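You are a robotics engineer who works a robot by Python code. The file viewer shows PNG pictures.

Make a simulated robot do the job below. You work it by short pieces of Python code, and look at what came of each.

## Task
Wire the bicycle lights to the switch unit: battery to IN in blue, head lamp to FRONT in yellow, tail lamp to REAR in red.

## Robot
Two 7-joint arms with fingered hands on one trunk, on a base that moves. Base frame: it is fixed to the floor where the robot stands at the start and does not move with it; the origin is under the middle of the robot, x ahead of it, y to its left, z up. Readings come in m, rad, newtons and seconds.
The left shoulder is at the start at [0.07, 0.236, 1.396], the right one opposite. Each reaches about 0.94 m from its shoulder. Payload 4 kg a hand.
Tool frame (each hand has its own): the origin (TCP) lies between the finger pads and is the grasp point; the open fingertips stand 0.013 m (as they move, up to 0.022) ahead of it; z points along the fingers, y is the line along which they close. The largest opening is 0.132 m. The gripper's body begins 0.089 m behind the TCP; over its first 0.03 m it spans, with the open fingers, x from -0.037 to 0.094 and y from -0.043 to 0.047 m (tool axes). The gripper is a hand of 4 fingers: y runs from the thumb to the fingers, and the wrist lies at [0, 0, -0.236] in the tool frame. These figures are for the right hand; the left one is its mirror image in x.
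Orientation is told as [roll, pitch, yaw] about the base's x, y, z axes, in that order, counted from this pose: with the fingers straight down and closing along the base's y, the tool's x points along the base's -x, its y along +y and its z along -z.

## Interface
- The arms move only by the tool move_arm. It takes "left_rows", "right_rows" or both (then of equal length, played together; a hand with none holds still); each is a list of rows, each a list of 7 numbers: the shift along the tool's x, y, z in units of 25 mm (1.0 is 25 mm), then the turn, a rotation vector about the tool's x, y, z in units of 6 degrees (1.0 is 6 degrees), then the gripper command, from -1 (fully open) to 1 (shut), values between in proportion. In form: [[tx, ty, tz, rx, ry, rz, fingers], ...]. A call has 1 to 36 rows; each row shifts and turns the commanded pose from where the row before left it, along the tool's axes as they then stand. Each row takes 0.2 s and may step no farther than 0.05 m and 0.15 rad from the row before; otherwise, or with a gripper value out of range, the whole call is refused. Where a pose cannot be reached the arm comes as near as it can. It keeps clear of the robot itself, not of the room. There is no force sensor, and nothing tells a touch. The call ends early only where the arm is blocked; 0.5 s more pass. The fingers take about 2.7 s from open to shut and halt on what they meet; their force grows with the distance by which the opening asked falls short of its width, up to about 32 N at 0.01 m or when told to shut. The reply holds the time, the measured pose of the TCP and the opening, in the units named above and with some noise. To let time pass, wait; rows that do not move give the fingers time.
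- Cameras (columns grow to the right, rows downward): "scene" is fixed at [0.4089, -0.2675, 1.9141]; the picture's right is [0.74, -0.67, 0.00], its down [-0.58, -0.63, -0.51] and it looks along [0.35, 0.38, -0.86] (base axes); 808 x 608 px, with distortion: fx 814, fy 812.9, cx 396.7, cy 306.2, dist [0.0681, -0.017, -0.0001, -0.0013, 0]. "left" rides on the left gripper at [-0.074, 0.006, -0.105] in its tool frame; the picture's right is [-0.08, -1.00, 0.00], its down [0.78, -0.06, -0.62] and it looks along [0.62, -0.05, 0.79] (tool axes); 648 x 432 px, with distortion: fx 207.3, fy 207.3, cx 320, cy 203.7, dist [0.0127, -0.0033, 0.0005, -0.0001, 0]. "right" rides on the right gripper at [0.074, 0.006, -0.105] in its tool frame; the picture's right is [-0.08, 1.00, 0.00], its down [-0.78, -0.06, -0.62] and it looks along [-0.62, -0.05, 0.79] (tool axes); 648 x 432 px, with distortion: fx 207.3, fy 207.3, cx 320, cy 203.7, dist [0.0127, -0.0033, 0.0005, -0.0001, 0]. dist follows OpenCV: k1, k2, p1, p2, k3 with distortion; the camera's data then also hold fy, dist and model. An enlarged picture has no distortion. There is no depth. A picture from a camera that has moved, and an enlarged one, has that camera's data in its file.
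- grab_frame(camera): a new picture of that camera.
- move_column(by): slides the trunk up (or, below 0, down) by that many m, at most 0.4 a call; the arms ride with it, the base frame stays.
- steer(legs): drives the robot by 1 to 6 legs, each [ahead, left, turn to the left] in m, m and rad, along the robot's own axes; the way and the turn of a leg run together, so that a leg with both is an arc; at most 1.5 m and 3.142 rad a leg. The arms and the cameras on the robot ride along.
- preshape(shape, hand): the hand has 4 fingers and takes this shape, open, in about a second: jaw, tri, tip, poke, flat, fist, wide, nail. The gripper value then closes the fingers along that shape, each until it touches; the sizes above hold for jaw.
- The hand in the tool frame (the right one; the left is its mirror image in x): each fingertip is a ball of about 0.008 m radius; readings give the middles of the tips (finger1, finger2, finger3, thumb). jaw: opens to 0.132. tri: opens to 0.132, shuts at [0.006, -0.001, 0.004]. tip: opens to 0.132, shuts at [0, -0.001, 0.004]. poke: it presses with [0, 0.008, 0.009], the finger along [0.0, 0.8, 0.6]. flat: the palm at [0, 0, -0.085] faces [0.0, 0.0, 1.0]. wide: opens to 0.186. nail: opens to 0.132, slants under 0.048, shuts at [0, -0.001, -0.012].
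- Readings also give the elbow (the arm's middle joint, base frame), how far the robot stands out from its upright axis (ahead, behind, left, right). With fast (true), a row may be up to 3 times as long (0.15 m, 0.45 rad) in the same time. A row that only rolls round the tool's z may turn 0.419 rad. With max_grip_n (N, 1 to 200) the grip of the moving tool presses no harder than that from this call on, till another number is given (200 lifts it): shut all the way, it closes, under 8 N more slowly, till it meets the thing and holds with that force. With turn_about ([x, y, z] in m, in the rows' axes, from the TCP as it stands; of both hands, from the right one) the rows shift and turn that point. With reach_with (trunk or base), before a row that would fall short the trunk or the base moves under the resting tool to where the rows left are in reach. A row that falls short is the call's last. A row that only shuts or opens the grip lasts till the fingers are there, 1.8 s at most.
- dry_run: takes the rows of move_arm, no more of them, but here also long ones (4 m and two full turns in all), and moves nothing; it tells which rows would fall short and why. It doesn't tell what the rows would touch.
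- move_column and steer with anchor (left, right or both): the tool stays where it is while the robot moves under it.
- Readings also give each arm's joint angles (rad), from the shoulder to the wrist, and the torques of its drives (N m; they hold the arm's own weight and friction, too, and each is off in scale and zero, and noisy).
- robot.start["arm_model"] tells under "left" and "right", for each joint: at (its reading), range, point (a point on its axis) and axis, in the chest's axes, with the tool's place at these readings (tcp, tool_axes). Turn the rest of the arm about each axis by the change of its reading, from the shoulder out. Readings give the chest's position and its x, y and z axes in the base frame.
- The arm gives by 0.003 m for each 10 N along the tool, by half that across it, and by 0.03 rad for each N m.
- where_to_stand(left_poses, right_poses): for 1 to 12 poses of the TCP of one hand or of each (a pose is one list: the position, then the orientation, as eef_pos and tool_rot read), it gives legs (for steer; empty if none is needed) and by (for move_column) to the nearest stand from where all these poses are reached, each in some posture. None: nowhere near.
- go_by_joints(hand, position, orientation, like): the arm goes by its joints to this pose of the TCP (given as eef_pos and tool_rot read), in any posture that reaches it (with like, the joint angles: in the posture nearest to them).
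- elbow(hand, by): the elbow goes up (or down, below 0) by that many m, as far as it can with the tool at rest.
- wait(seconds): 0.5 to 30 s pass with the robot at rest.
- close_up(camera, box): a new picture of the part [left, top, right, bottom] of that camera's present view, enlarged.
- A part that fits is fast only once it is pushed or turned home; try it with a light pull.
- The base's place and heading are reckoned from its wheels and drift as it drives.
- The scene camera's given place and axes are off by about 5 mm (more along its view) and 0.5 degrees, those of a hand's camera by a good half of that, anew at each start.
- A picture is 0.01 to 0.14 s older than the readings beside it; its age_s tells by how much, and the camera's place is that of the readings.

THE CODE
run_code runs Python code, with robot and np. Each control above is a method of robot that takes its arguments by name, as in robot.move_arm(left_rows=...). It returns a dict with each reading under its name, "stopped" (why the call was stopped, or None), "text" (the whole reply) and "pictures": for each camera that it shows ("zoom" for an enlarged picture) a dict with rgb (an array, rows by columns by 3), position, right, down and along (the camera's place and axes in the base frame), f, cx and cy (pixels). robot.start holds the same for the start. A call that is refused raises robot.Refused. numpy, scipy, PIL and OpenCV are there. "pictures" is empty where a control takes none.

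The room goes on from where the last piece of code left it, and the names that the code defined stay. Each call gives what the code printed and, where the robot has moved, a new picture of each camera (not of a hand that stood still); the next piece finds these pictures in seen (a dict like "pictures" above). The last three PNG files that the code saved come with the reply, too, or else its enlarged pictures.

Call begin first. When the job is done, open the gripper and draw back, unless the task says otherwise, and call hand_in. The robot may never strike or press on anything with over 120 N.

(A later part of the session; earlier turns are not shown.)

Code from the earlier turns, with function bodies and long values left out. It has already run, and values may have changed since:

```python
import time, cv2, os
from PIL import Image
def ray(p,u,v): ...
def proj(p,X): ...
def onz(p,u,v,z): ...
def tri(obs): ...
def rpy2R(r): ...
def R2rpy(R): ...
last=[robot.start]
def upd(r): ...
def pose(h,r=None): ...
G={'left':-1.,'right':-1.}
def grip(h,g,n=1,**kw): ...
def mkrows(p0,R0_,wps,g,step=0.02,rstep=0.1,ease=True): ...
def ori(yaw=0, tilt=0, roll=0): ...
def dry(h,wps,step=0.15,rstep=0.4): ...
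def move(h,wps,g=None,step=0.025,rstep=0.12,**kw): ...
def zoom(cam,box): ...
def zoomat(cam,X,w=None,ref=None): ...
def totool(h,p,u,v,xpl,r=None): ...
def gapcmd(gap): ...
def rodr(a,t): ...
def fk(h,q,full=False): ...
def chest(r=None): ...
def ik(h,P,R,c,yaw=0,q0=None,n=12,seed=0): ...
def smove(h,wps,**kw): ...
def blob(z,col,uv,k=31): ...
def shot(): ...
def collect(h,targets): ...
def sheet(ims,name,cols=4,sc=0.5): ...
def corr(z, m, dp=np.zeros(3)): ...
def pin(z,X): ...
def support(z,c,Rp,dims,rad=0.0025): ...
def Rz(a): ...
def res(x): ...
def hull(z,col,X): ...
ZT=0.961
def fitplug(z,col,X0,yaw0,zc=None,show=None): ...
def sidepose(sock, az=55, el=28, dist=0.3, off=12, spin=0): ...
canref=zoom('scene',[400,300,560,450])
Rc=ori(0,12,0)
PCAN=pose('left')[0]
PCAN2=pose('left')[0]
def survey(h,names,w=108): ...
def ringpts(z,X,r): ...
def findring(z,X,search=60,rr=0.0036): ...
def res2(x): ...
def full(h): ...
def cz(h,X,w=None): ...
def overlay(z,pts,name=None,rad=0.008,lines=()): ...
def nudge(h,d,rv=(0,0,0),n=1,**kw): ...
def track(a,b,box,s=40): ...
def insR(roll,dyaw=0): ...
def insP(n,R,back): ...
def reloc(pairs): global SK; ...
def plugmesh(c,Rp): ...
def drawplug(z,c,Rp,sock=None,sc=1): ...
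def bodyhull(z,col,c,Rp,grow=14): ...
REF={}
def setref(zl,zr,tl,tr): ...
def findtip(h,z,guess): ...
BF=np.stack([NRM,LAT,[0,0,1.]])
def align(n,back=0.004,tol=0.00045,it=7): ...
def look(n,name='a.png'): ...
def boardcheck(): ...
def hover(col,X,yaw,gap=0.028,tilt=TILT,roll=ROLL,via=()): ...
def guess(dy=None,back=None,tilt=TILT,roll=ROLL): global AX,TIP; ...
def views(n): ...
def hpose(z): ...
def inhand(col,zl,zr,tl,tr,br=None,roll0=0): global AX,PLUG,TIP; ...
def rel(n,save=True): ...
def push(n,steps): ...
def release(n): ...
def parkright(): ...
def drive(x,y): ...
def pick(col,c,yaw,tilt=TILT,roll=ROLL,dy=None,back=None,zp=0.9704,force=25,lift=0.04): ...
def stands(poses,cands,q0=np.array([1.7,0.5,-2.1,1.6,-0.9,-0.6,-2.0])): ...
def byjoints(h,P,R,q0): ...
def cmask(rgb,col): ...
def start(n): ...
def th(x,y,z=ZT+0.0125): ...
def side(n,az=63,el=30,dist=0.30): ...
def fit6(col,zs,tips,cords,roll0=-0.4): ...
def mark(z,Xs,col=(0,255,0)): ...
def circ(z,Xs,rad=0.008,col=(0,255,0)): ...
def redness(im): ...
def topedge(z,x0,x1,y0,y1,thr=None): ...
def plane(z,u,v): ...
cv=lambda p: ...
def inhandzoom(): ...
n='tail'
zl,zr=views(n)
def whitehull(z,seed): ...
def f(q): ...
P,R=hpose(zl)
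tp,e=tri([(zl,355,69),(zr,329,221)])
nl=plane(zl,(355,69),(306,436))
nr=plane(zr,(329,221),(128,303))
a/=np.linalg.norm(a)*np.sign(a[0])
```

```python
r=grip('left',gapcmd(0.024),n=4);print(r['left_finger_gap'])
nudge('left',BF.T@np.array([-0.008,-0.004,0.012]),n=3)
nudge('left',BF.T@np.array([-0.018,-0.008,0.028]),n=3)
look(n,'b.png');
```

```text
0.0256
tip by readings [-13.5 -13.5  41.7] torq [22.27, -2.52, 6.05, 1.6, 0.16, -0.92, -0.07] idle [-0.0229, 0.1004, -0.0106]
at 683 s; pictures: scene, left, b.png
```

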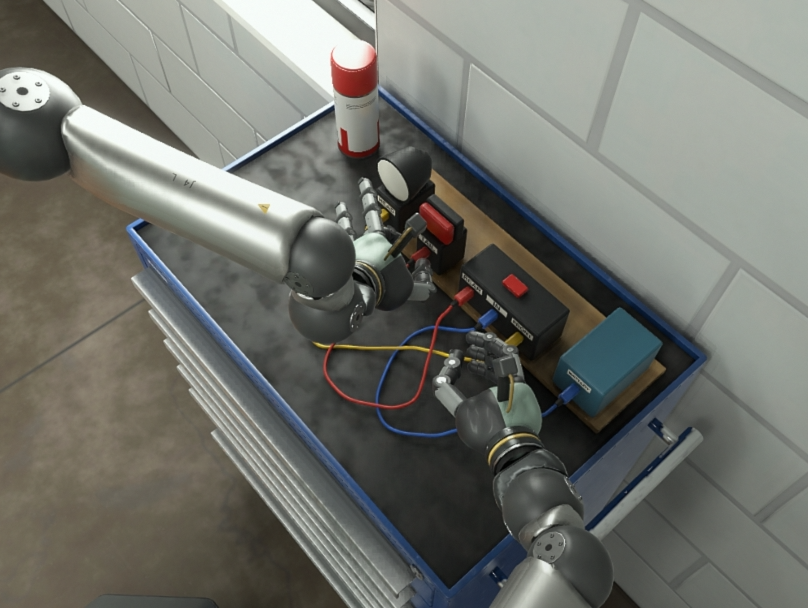

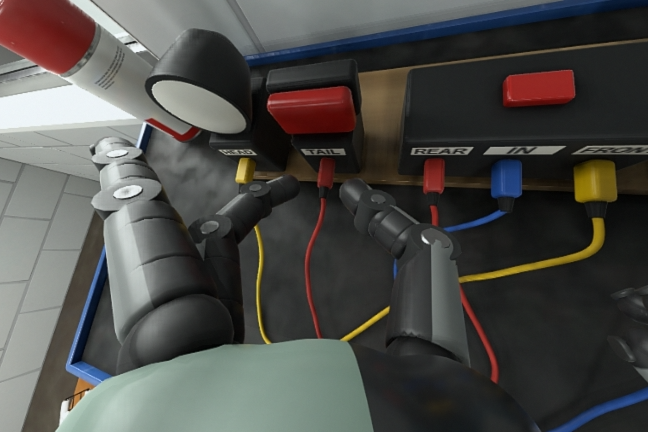

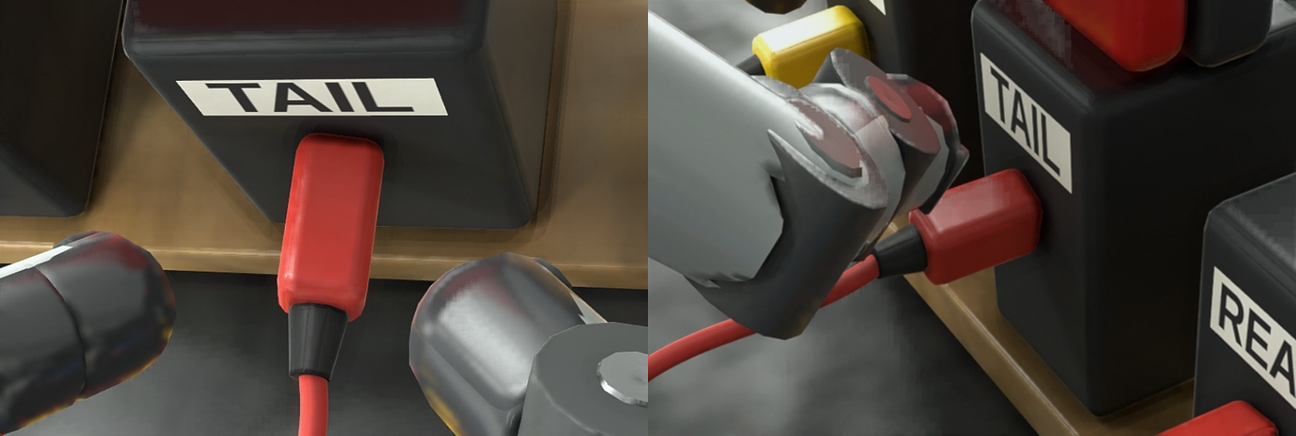

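```python
P,R=pose('left');smove('left',[(P+[-0.05,0,0.04],R),(np.array([0.70,0.20,1.14]),ori(5,40,5))])
parkright()
zs=cz('scene',np.array([0.75,0.02,ZT]),w=300)
def ring(z,c,r,zz,col,im=None):
    im=z['rgb'].copy() if im is None else im
    t=np.linspace(0,2*np.pi,60);X=np.c_[c[0]+r*np.cos(t),c[1]+r*np.sin(t),np.full(60,zz)]
    cv2.polylines(im,[pin(z,X)[0].astype(np.int32)],True,col,1);return im
C0=np.array([0.747,-0.006])
im=ring(zs,C0,0.0315,ZT,(0,255,0));im=ring(zs,C0,0.05,ZT,(255,0,255),im);Image.fromarray(im).save('a.png')
# top-down rectified view
def ortho(z,x0,x1,y0,y1,zz=ZT+0.002,s=2500):
    xs=np.arange(x1,x0,-1/s);ys=np.arange(y1,y0,-1/s);Y,X=np.meshgrid(ys,xs)
    uv=pin(z,np.c_[X.ravel(),Y.ravel(),np.full(X.size,zz)])[0].astype(np.float32)
    im=cv2.remap(z['rgb'],uv[:,0].reshape(X.shape),uv[:,1].reshape(X.shape),cv2.INTER_LINEAR)
    return im,(lambda p:(int((y1-p[1])*s),int((x1-p[0])*s)))
im,px=ortho(zs,0.62,0.88,-0.12,0.16)
cv2.circle(im,px(C0),int(0.0315*2500),(0,255,0),1);cv2.circle(im,px(C0),3,(0,255,0),-1);Image.fromarray(im).save('b.png')
Image.fromarray(canref['rgb'] if isinstance(canref,dict) else canref).save('c.png')
```

```text
left at [0.7004 0.1981 1.1396] err mm [ 0.4 -1.9 -0.4] deg [ 0.1 -0.  -0.3] gap 0.0253
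right at [ 0.5631 -0.1884  1.1376] err mm [-3.1 -0.9 -2.4] deg [-0.1 -0.1  0.2] gap 0.0047
at 688 s; pictures: scene, right, left, a.png, b.png, c.png
```

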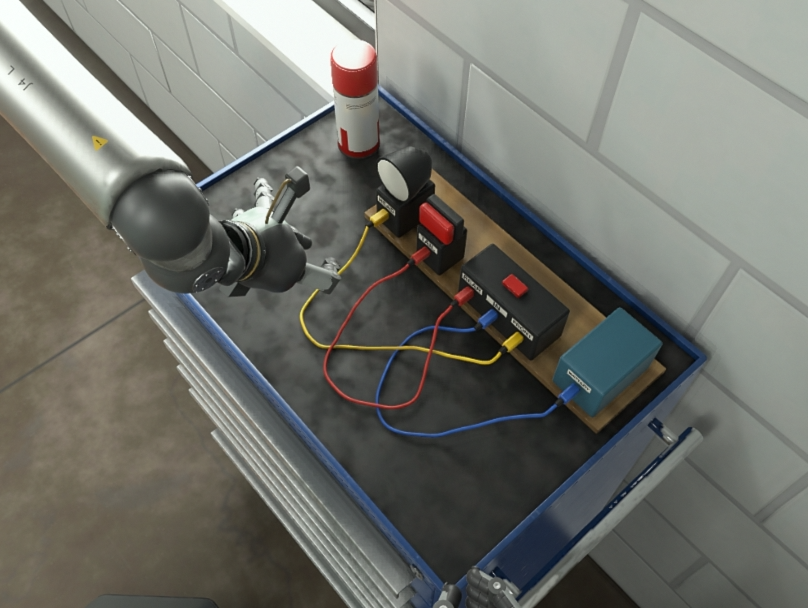

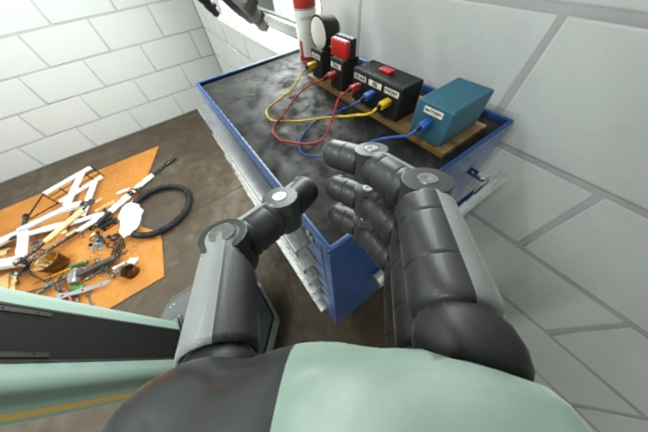

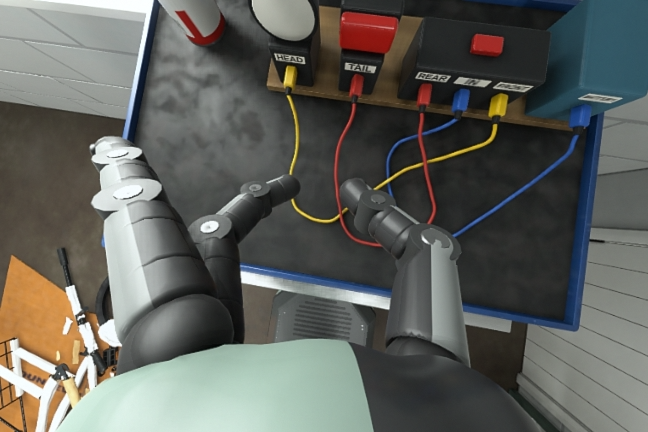

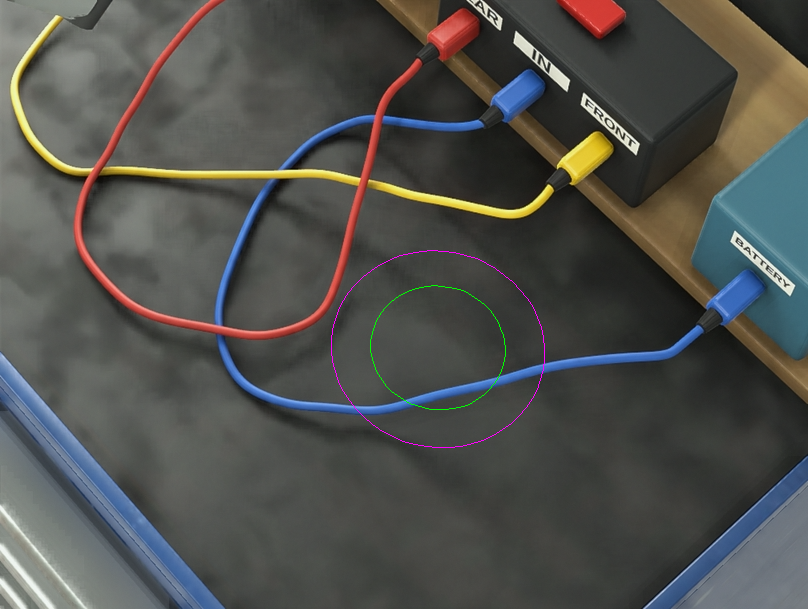

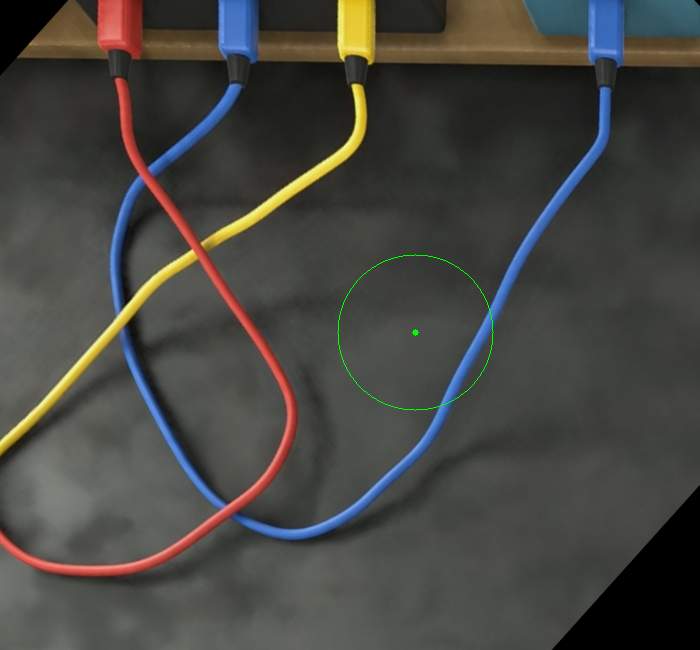

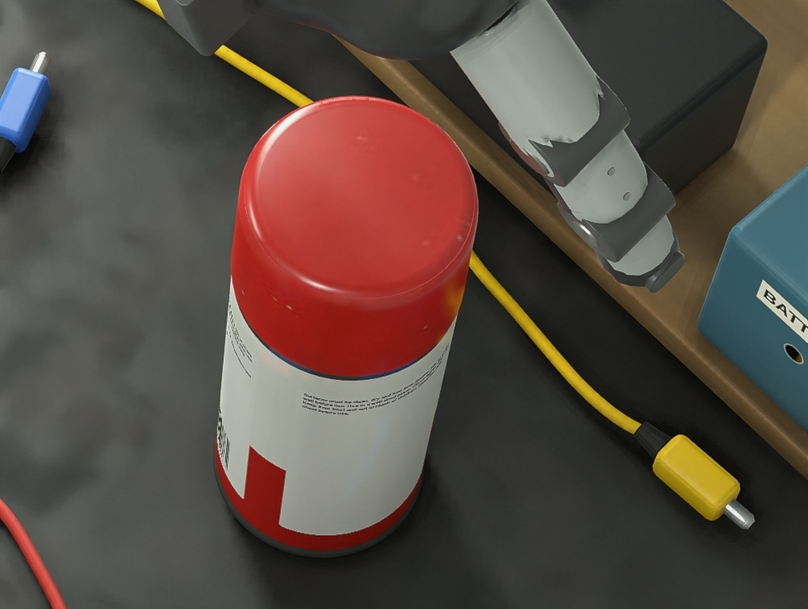

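```python
r=smove('left',[(np.array([0.70,0.03,1.14]),ori(0,35,0))])
grip('left',-1,n=3)
zt=cz('left',np.array([0.75,0.02,ZT]),w=300)
im=ring(zt,C0,0.0315,ZT,(0,255,0));Image.fromarray(im).save('a.png')
im,px=ortho(zt,0.62,0.88,-0.12,0.16);im2,_=ortho(zs,0.62,0.88,-0.12,0.16)
im=(0.5*im+0.5*im2).astype(np.uint8)
cv2.circle(im,px(C0),int(0.0315*2500),(0,255,0),1);cv2.circle(im,px(C0),3,(0,255,0),-1);Image.fromarray(im).save('b.png');print(zt['position'],zs['position'])
```

```text
left at [0.7023 0.0294 1.1398] err mm [ 2.3 -0.6 -0.2] deg [ 0.1 -0.1  0.3] gap 0.0253
[0.7024 0.0359 1.2683] [ 0.4101 -0.2652  1.9133]
at 694 s; pictures: scene, left, a.png, b.png
```

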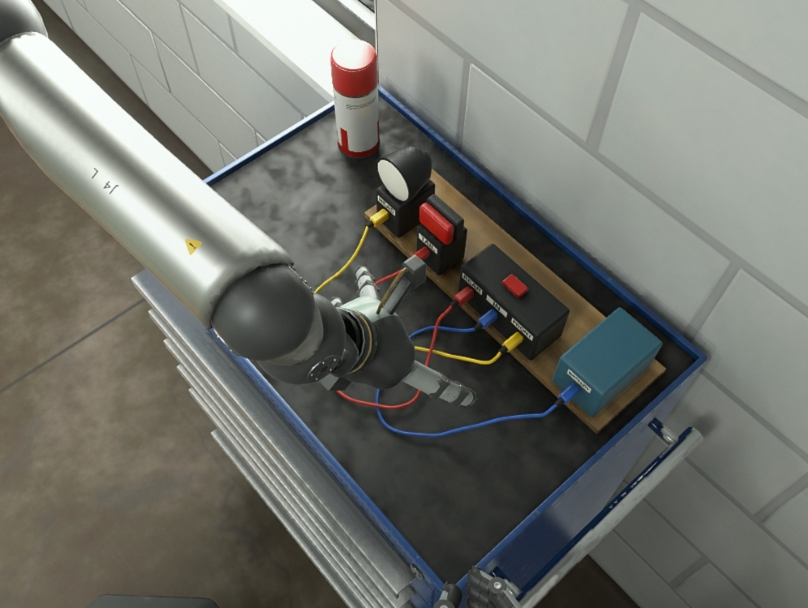

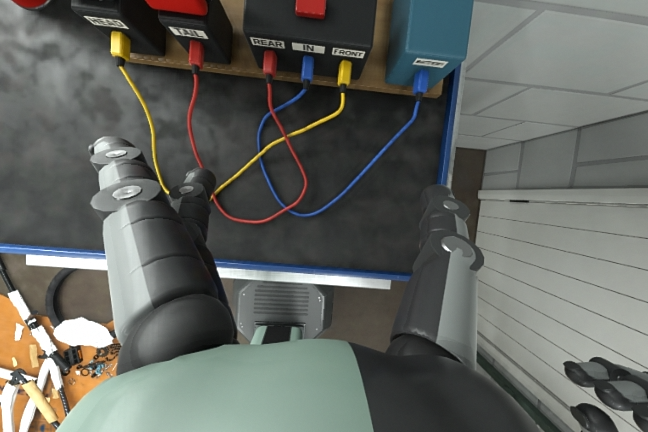

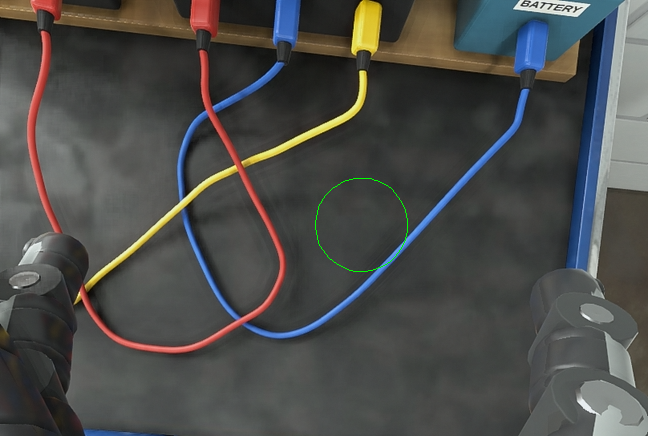

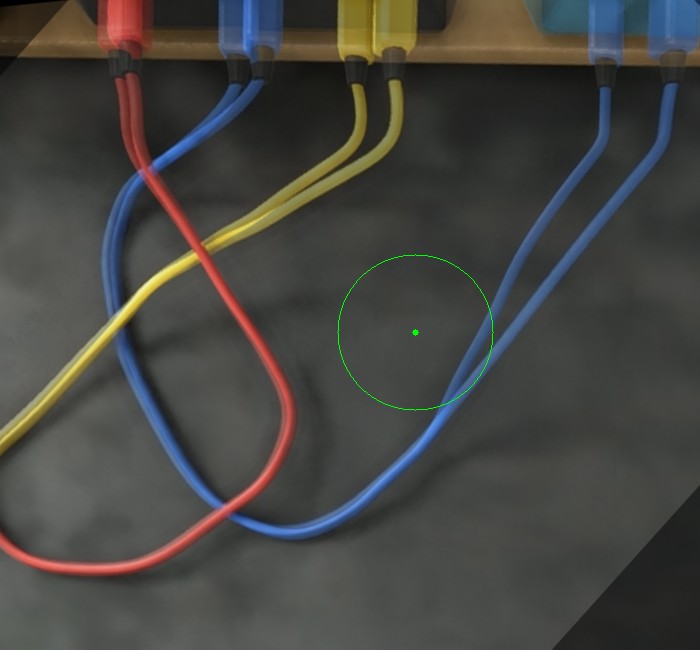

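```python
CT=np.array([0.757,0.009])
print(PCAN,PCAN2,Rc)
smove('left',[(np.array([0.66,0.30,1.21]),ori(0,25,0))])
upd(robot.preshape(shape='jaw',hand='left'))
stands([(PCAN2,Rc),(PCAN2+[0,0,0.1],Rc),(PCAN2+[-0.14,-0.02,0.07],Rc),(np.r_[CT,1.16],Rc),(np.r_[CT,1.09],Rc),(np.r_[CT,1.19],Rc)],[(0.207,0.009,1.426),(0.207,0.08,1.426),(0.207,0.14,1.426),(0.17,0.14,1.426)],q0=np.array(last[0]['left_joint angles']))
print(last[0]['left_joint angles'],G)
```

```text
[ 0.7446 -0.004   1.0906] [0.9455 0.4268 1.0923] [[-0.9781  0.      0.2079]
 [ 0.      1.      0.    ]
 [-0.2079  0.     -0.9781]]
left at [0.664  0.3009 1.2097] err mm [ 4.   0.9 -0.3] deg [ 0.1 -0.  -0.3] gap 0.1322
(0.207, 0.009, 1.426) [0.22, 0.11, 0.26, 0.38, 0.37, 0.38]
(0.207, 0.08, 1.426) [0.34, 0.23, 0.28, 0.32, 0.32, 0.33]
(0.207, 0.14, 1.426) [0.39, 0.28, 0.3, 0.16, 0.15, 0.16]
(0.17, 0.14, 1.426) [0.13, 0.04, 0.32, 0.11, 0.11, 0.11]
[2.075, 0.632, -1.963, 2.058, -1.227, -0.117, -1.756] {'left': -1, 'right': 0.95}
at 698 s; pictures: scene, left
```

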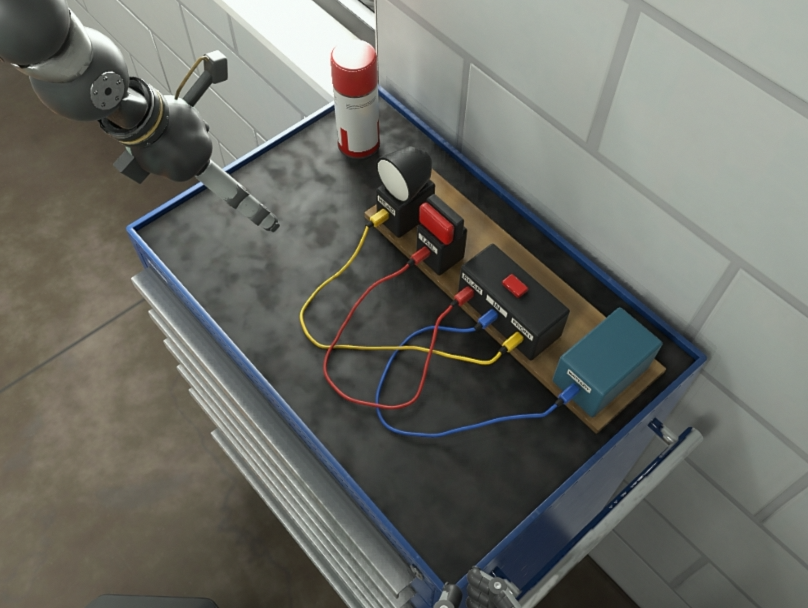

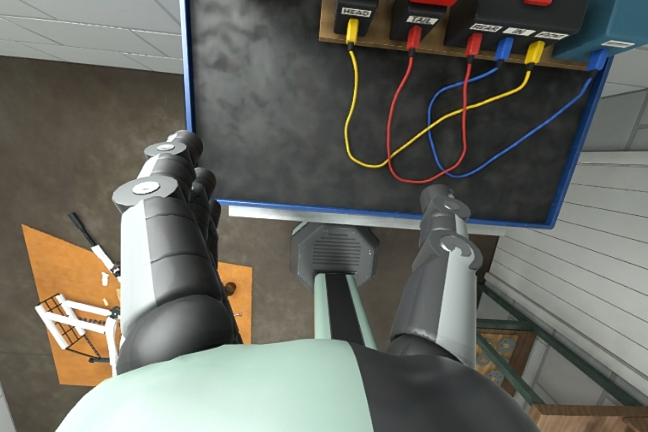

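```python
drive(0.205,0.08)
r=smove('left',[(np.array([0.86,0.42,1.21]),Rc),(PCAN2+[0,0,0.095],Rc)])
print(r['left_joint angles'],r['left_fingertips'])
Xc=np.array([0.9475,0.425,1.133])
z=cz('left',Xc,w=260);zs2=cz('scene',np.array([0.9475,0.425,1.05]),w=200)
im2=ring(zs2,Xc,0.0315,1.133,(0,255,0));im2=ring(zs2,Xc,0.0315,ZT,(0,255,0),im2)
Image.fromarray(ring(z,Xc,0.0315,1.130,(0,255,0))).save('a.png');Image.fromarray(im2).save('b.png')
```

```text
base [0.2022, 0.078, 0.01] [0.769, 0.2402, 1.2085] [0.6707, -0.2488, 1.1386]
left at [0.945  0.4272 1.1875] err mm [-0.5  0.4  0.2] deg [-0.1 -0.1 -0.2] gap 0.1318
[1.894, 0.442, -2.201, 0.843, -1.175, 0.459, -2.69] [[-0.0231, 0.0739, 0.0059], [0.0002, 0.0742, 0.0054], [0.0231, 0.0739, 0.0062], [-0.0002, -0.0756, 0.0041]]
at 704 s; pictures: scene, right, left, a.png, b.png
```

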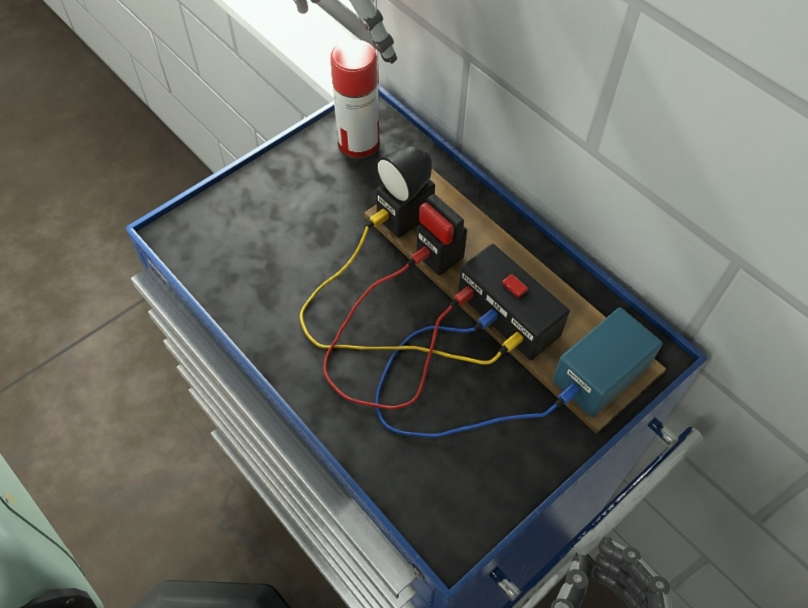

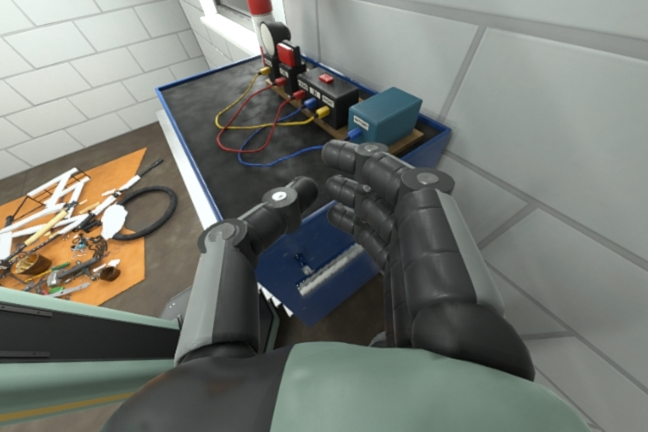

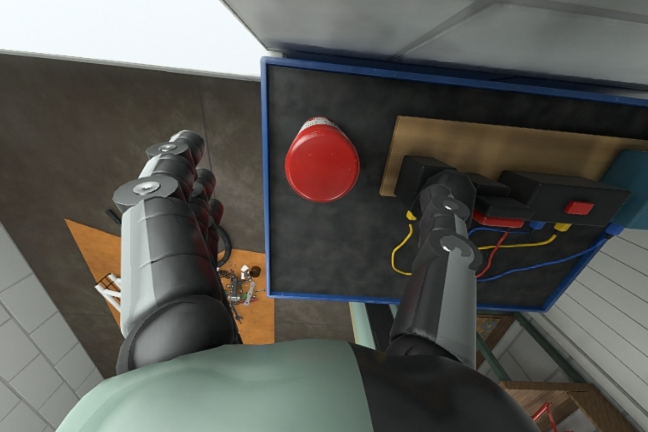

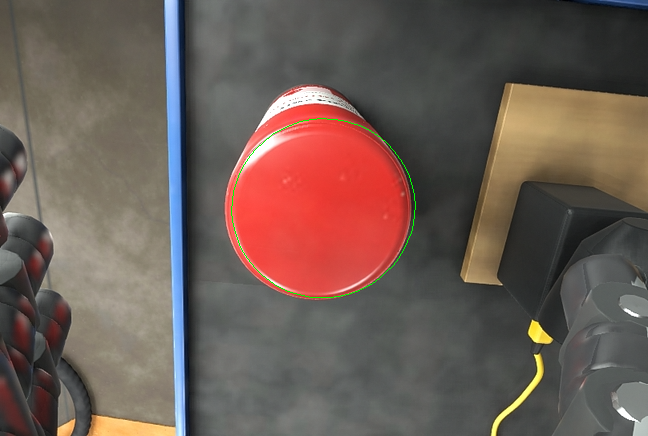

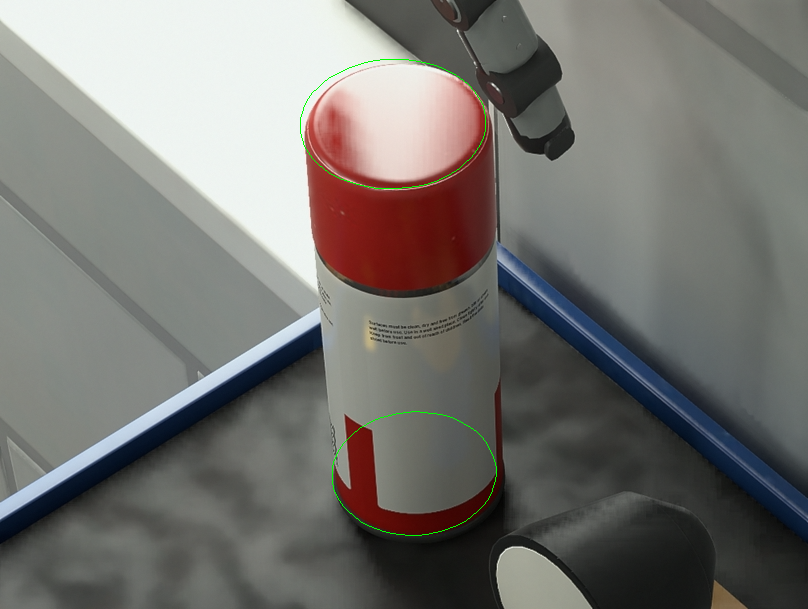

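```python
Pg=np.array([0.9452,0.4278,1.091])
r=smove('left',[(Pg,Rc)],step=0.012)
Image.fromarray(full('left')['rgb']).save('a.png')
r=grip('left',gapcmd(0.075),n=3)
r=grip('left',1,n=6,max_grip_n=6);print(r['left_finger_gap'],r['left_fingertips'])
r=grip('left',1,n=3,max_grip_n=25);print(r['left_finger_gap'],r['left_fingertips'])
r=nudge('left',[0,0,0.015],n=4);print(r['left_finger_gap'],r['left_fingertips'],r['left_joint torques'])
zs2=cz('scene',np.array([0.9475,0.425,1.05]),w=200);Image.fromarray(zs2['rgb']).save('b.png')
```

```text
left at [0.9453 0.4285 1.0905] err mm [ 0.1  0.7 -0.5] deg [-0.1 -0.1 -0.1] gap 0.1318
0.0568 [[-0.0221, 0.0295, 0.0053], [-0.0008, 0.0361, 0.0048], [0.0227, 0.0288, 0.0051], [0.0, -0.0426, 0.0035]]
0.0541 [[-0.0228, 0.0277, 0.005], [-0.0006, 0.0346, 0.005], [0.0232, 0.0285, 0.005], [-0.0002, -0.0413, 0.003]]
0.0541 [[-0.0228, 0.0277, 0.005], [-0.0006, 0.0346, 0.005], [0.0232, 0.0285, 0.005], [-0.0002, -0.0413, 0.003]] [26.7, -1.52, 5.03, -2.65, 0.53, -0.14, -0.03]
at 713 s; pictures: scene, left, a.png, b.png
```

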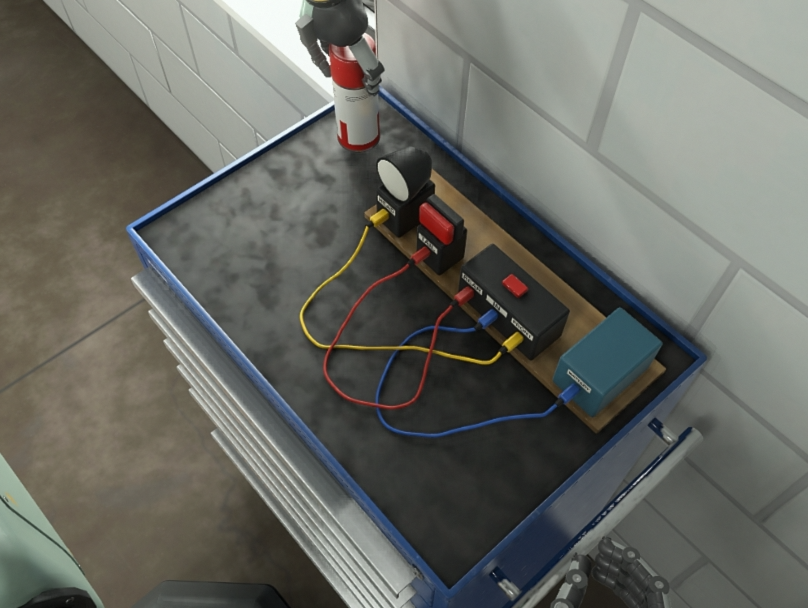

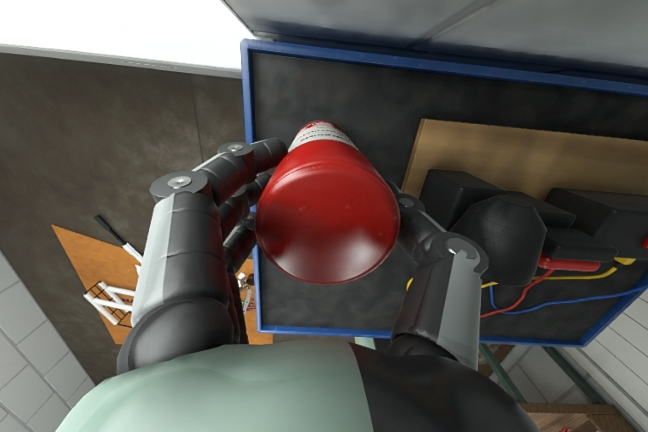

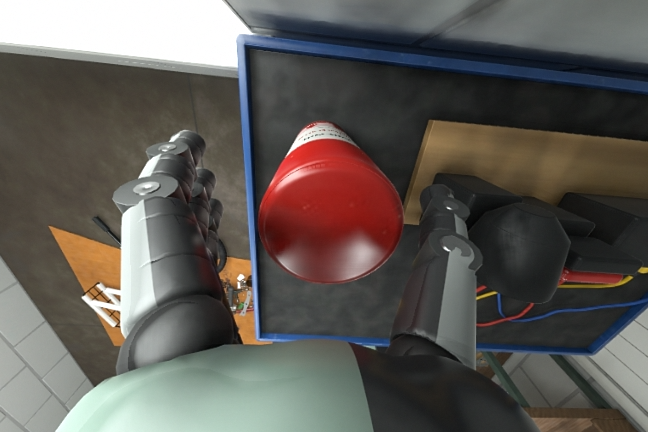

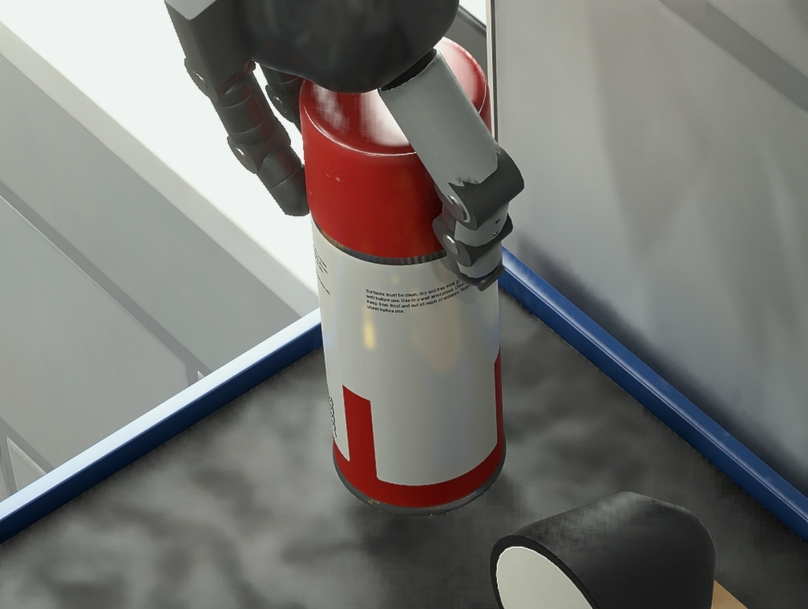

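```python
zc_=1.091+0.07
r=smove('left',[(np.array([0.94,0.428,zc_]),Rc),(np.array([0.78,0.42,zc_]),Rc),(np.array([0.735,0.27,zc_]),Rc),(np.array([0.745,0.06,zc_]),Rc),(np.array([0.755,0.012,zc_]),Rc)],step=0.018)
print(r['left_finger_gap'],r['left_joint angles'])
r=smove('left',[(np.array([0.755,0.012,1.091+0.04]),Rc)],step=0.008)
zs3=cz('scene',np.array([0.75,0.02,1.0]),w=260)
im=ring(zs3,CT,0.0315,ZT,(0,255,0));im=ring(zs3,CT,0.0315,ZT+0.04,(255,0,255),im);Image.fromarray(im).save('a.png')
zr=cz('right',np.r_[CT,0.99],w=170);im=ring(zr,CT,0.0315,ZT,(0,255,0));im=ring(zr,CT,0.0315,ZT+0.04,(255,0,255),im);Image.fromarray(im).save('b.png')
```

```text
left at [0.7596 0.0107 1.1602] err mm [ 4.6 -1.3 -0.8] deg [ 0.  -0.1  0.4] gap 0.0539
0.0539 [1.936, -0.038, -1.92, 1.492, -1.225, 0.18, -1.606]
left at [0.7544 0.0117 1.1295] err mm [-0.6 -0.3 -1.5] deg [ 0.   0.  -0.1] gap 0.0539
at 723 s; pictures: scene, left, a.png, b.png
```

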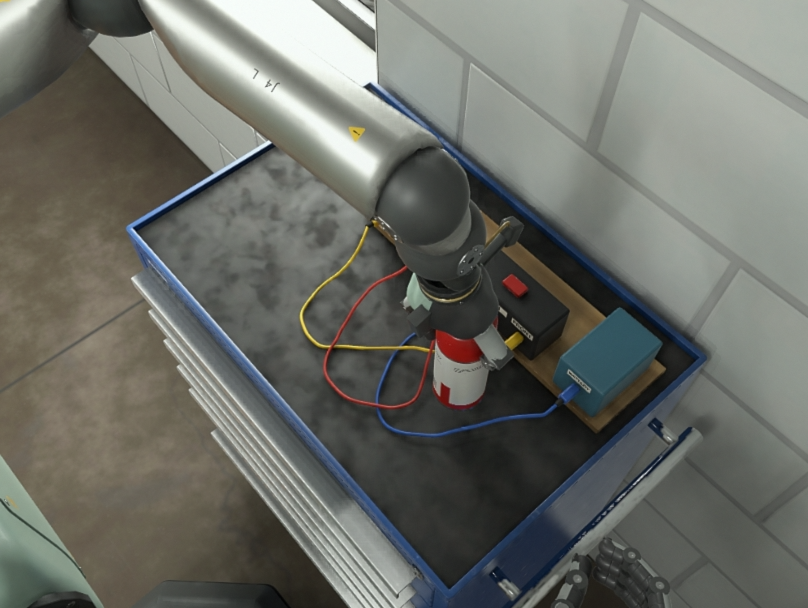

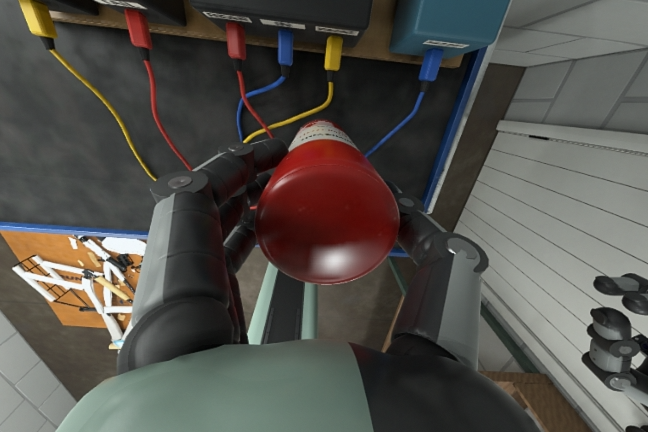

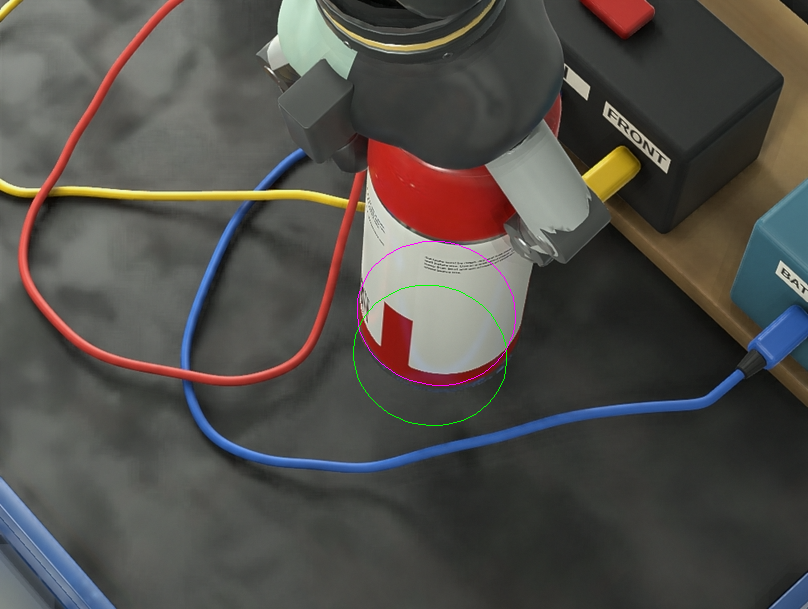

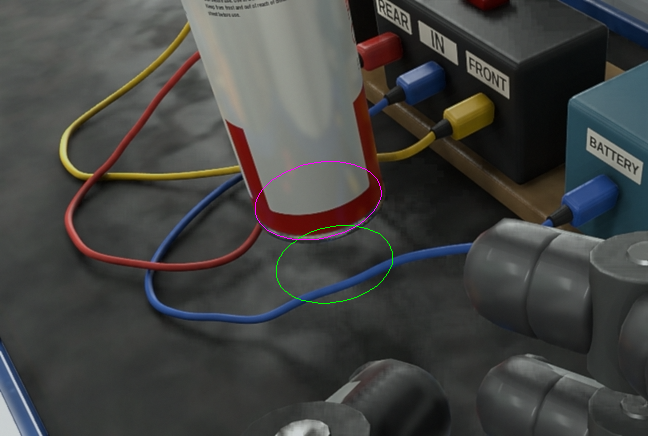

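```python
r=smove('left',[(np.array([0.755,0.012,1.091+0.008]),Rc)],step=0.005)
print(r['left_joint torques'])
zs3=cz('scene',np.array([0.75,0.02,0.98]),w=200);Image.fromarray(zs3['rgb']).save('a.png')
zr=cz('right',np.r_[CT,0.975],w=130);Image.fromarray(zr['rgb']).save('b.png')
```

```text
left at [0.7569 0.0132 1.1018] err mm [1.9 1.2 2.8] deg [ 0.   0.  -0.1] gap 0.0536
[22.25, 1.73, 7.36, -1.56, 0.17, -0.4, -0.02]
at 725 s; pictures: scene, left, a.png, b.png
```

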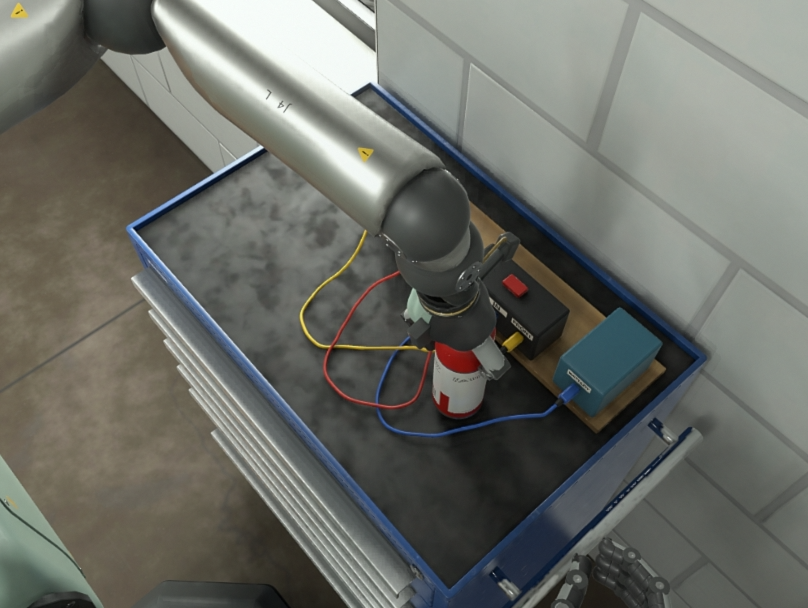

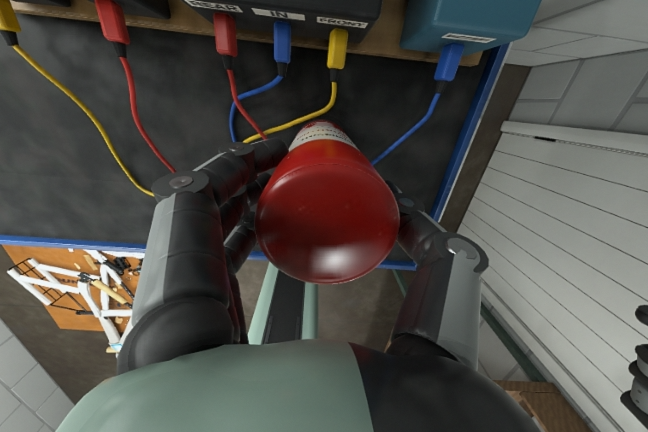

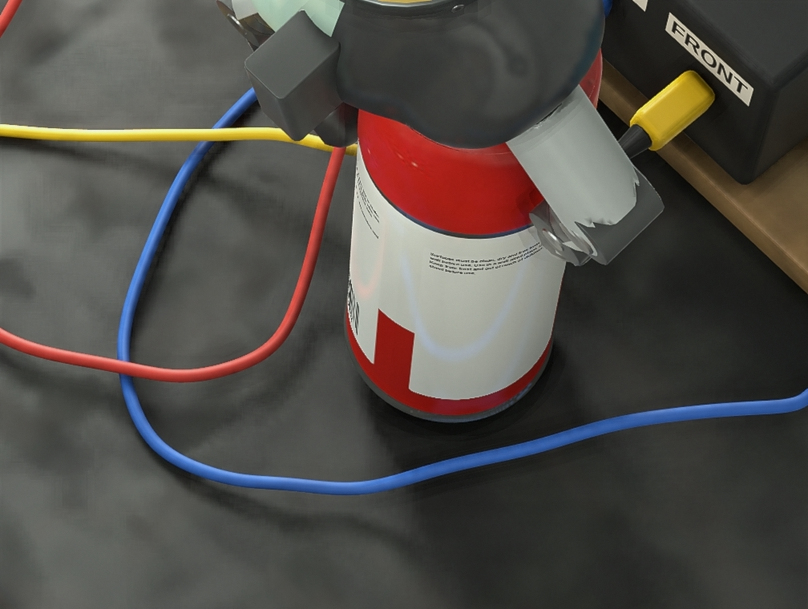

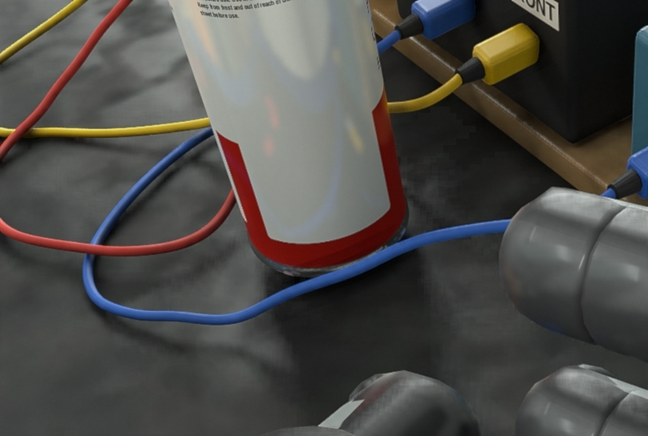

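```python
for d in (-0.005,-0.003,-0.002,-0.0015):
    r=nudge('left',[0,0,d],n=3);print(r['left_eef_pos'],r['left_joint torques'])
zr=cz('right',np.r_[CT,0.975],w=130);Image.fromarray(zr['rgb']).save('b.png')
zs3=cz('scene',np.array([0.75,0.02,0.98]),w=200);Image.fromarray(zs3['rgb']).save('a.png')
```

```text
[0.7563, 0.0131, 1.0951] [22.39, 1.56, 7.02, -1.86, 0.22, -0.45, -0.01]
[0.7557, 0.0128, 1.0916] [21.81, 1.63, 6.87, -1.82, 0.12, -0.45, -0.15]
[0.756, 0.0119, 1.0916] [22.33, 1.46, 6.99, -1.44, 0.18, -0.29, -0.12]
[0.7558, 0.0121, 1.0913] [19.97, 0.81, 5.75, -1.24, -0.05, 0.1, -0.1]
at 728 s; pictures: scene, left, b.png, a.png
```

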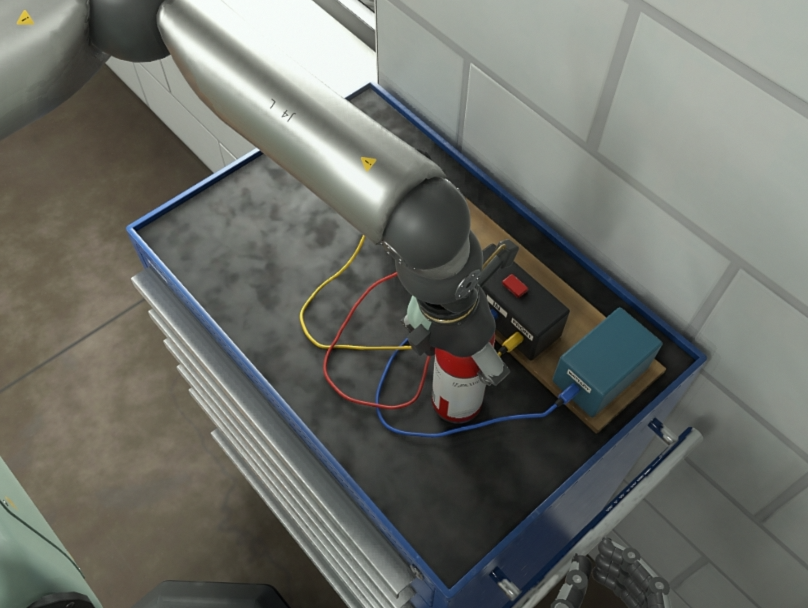

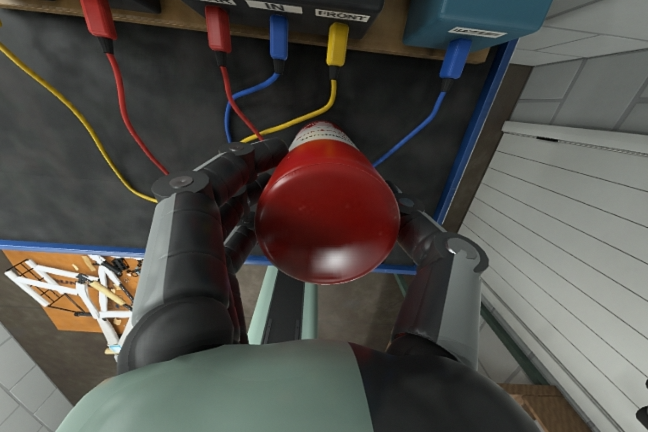

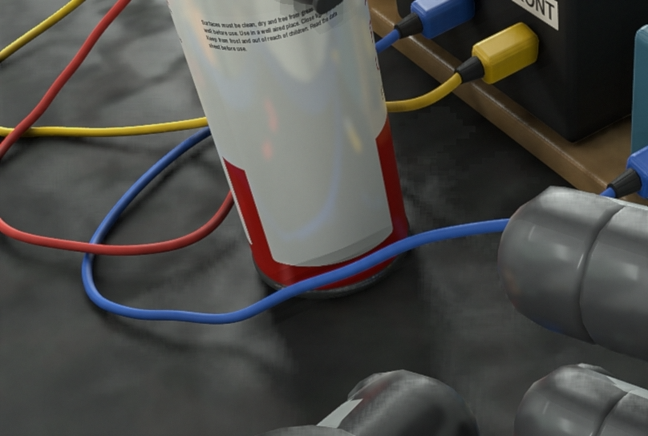

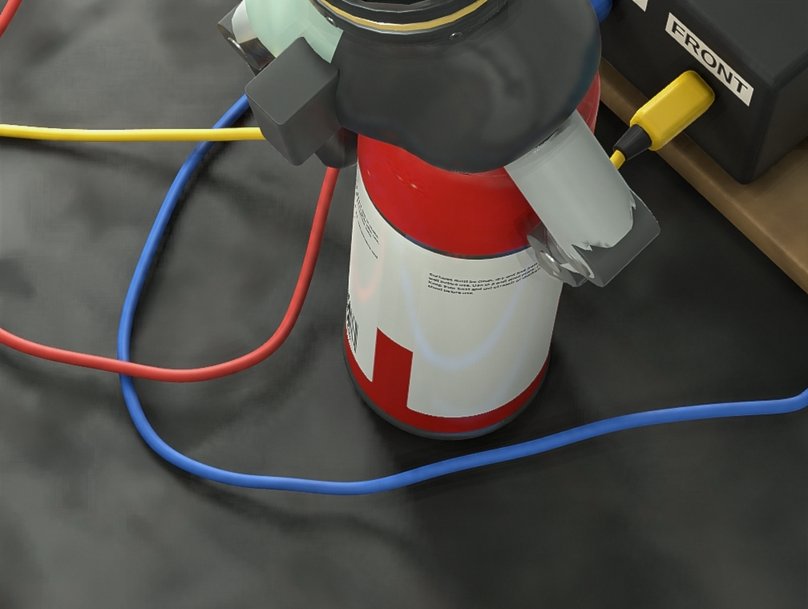

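```python
r=grip('left',gapcmd(0.075),n=6);print(r['left_finger_gap'])
r=grip('left',-1,n=5);print(r['left_finger_gap'])
P,R=pose('left')
r=smove('left',[(P+[0,0,0.11],Rc)],step=0.012)
r=smove('left',[(np.array([0.70,0.20,1.23]),ori(0,25,0))])
z=robot.close_up(camera='scene',box=[400,300,560,450])['pictures']['zoom']
ref=canref['rgb'] if isinstance(canref,dict) else canref
sheet([ref,z['rgb']],'a.png',cols=2,sc=1)
```

```text
0.0769
0.1316
left at [0.7552 0.0118 1.1994] err mm [ 0.5 -1.1  1.1] deg [-0.1 -0.1 -0.1] gap 0.1316
left at [0.7003 0.201  1.2309] err mm [0.3 1.  0.9] deg [ 0.2  0.7 -0. ] gap 0.1316
at 737 s; pictures: scene, left, a.png
```

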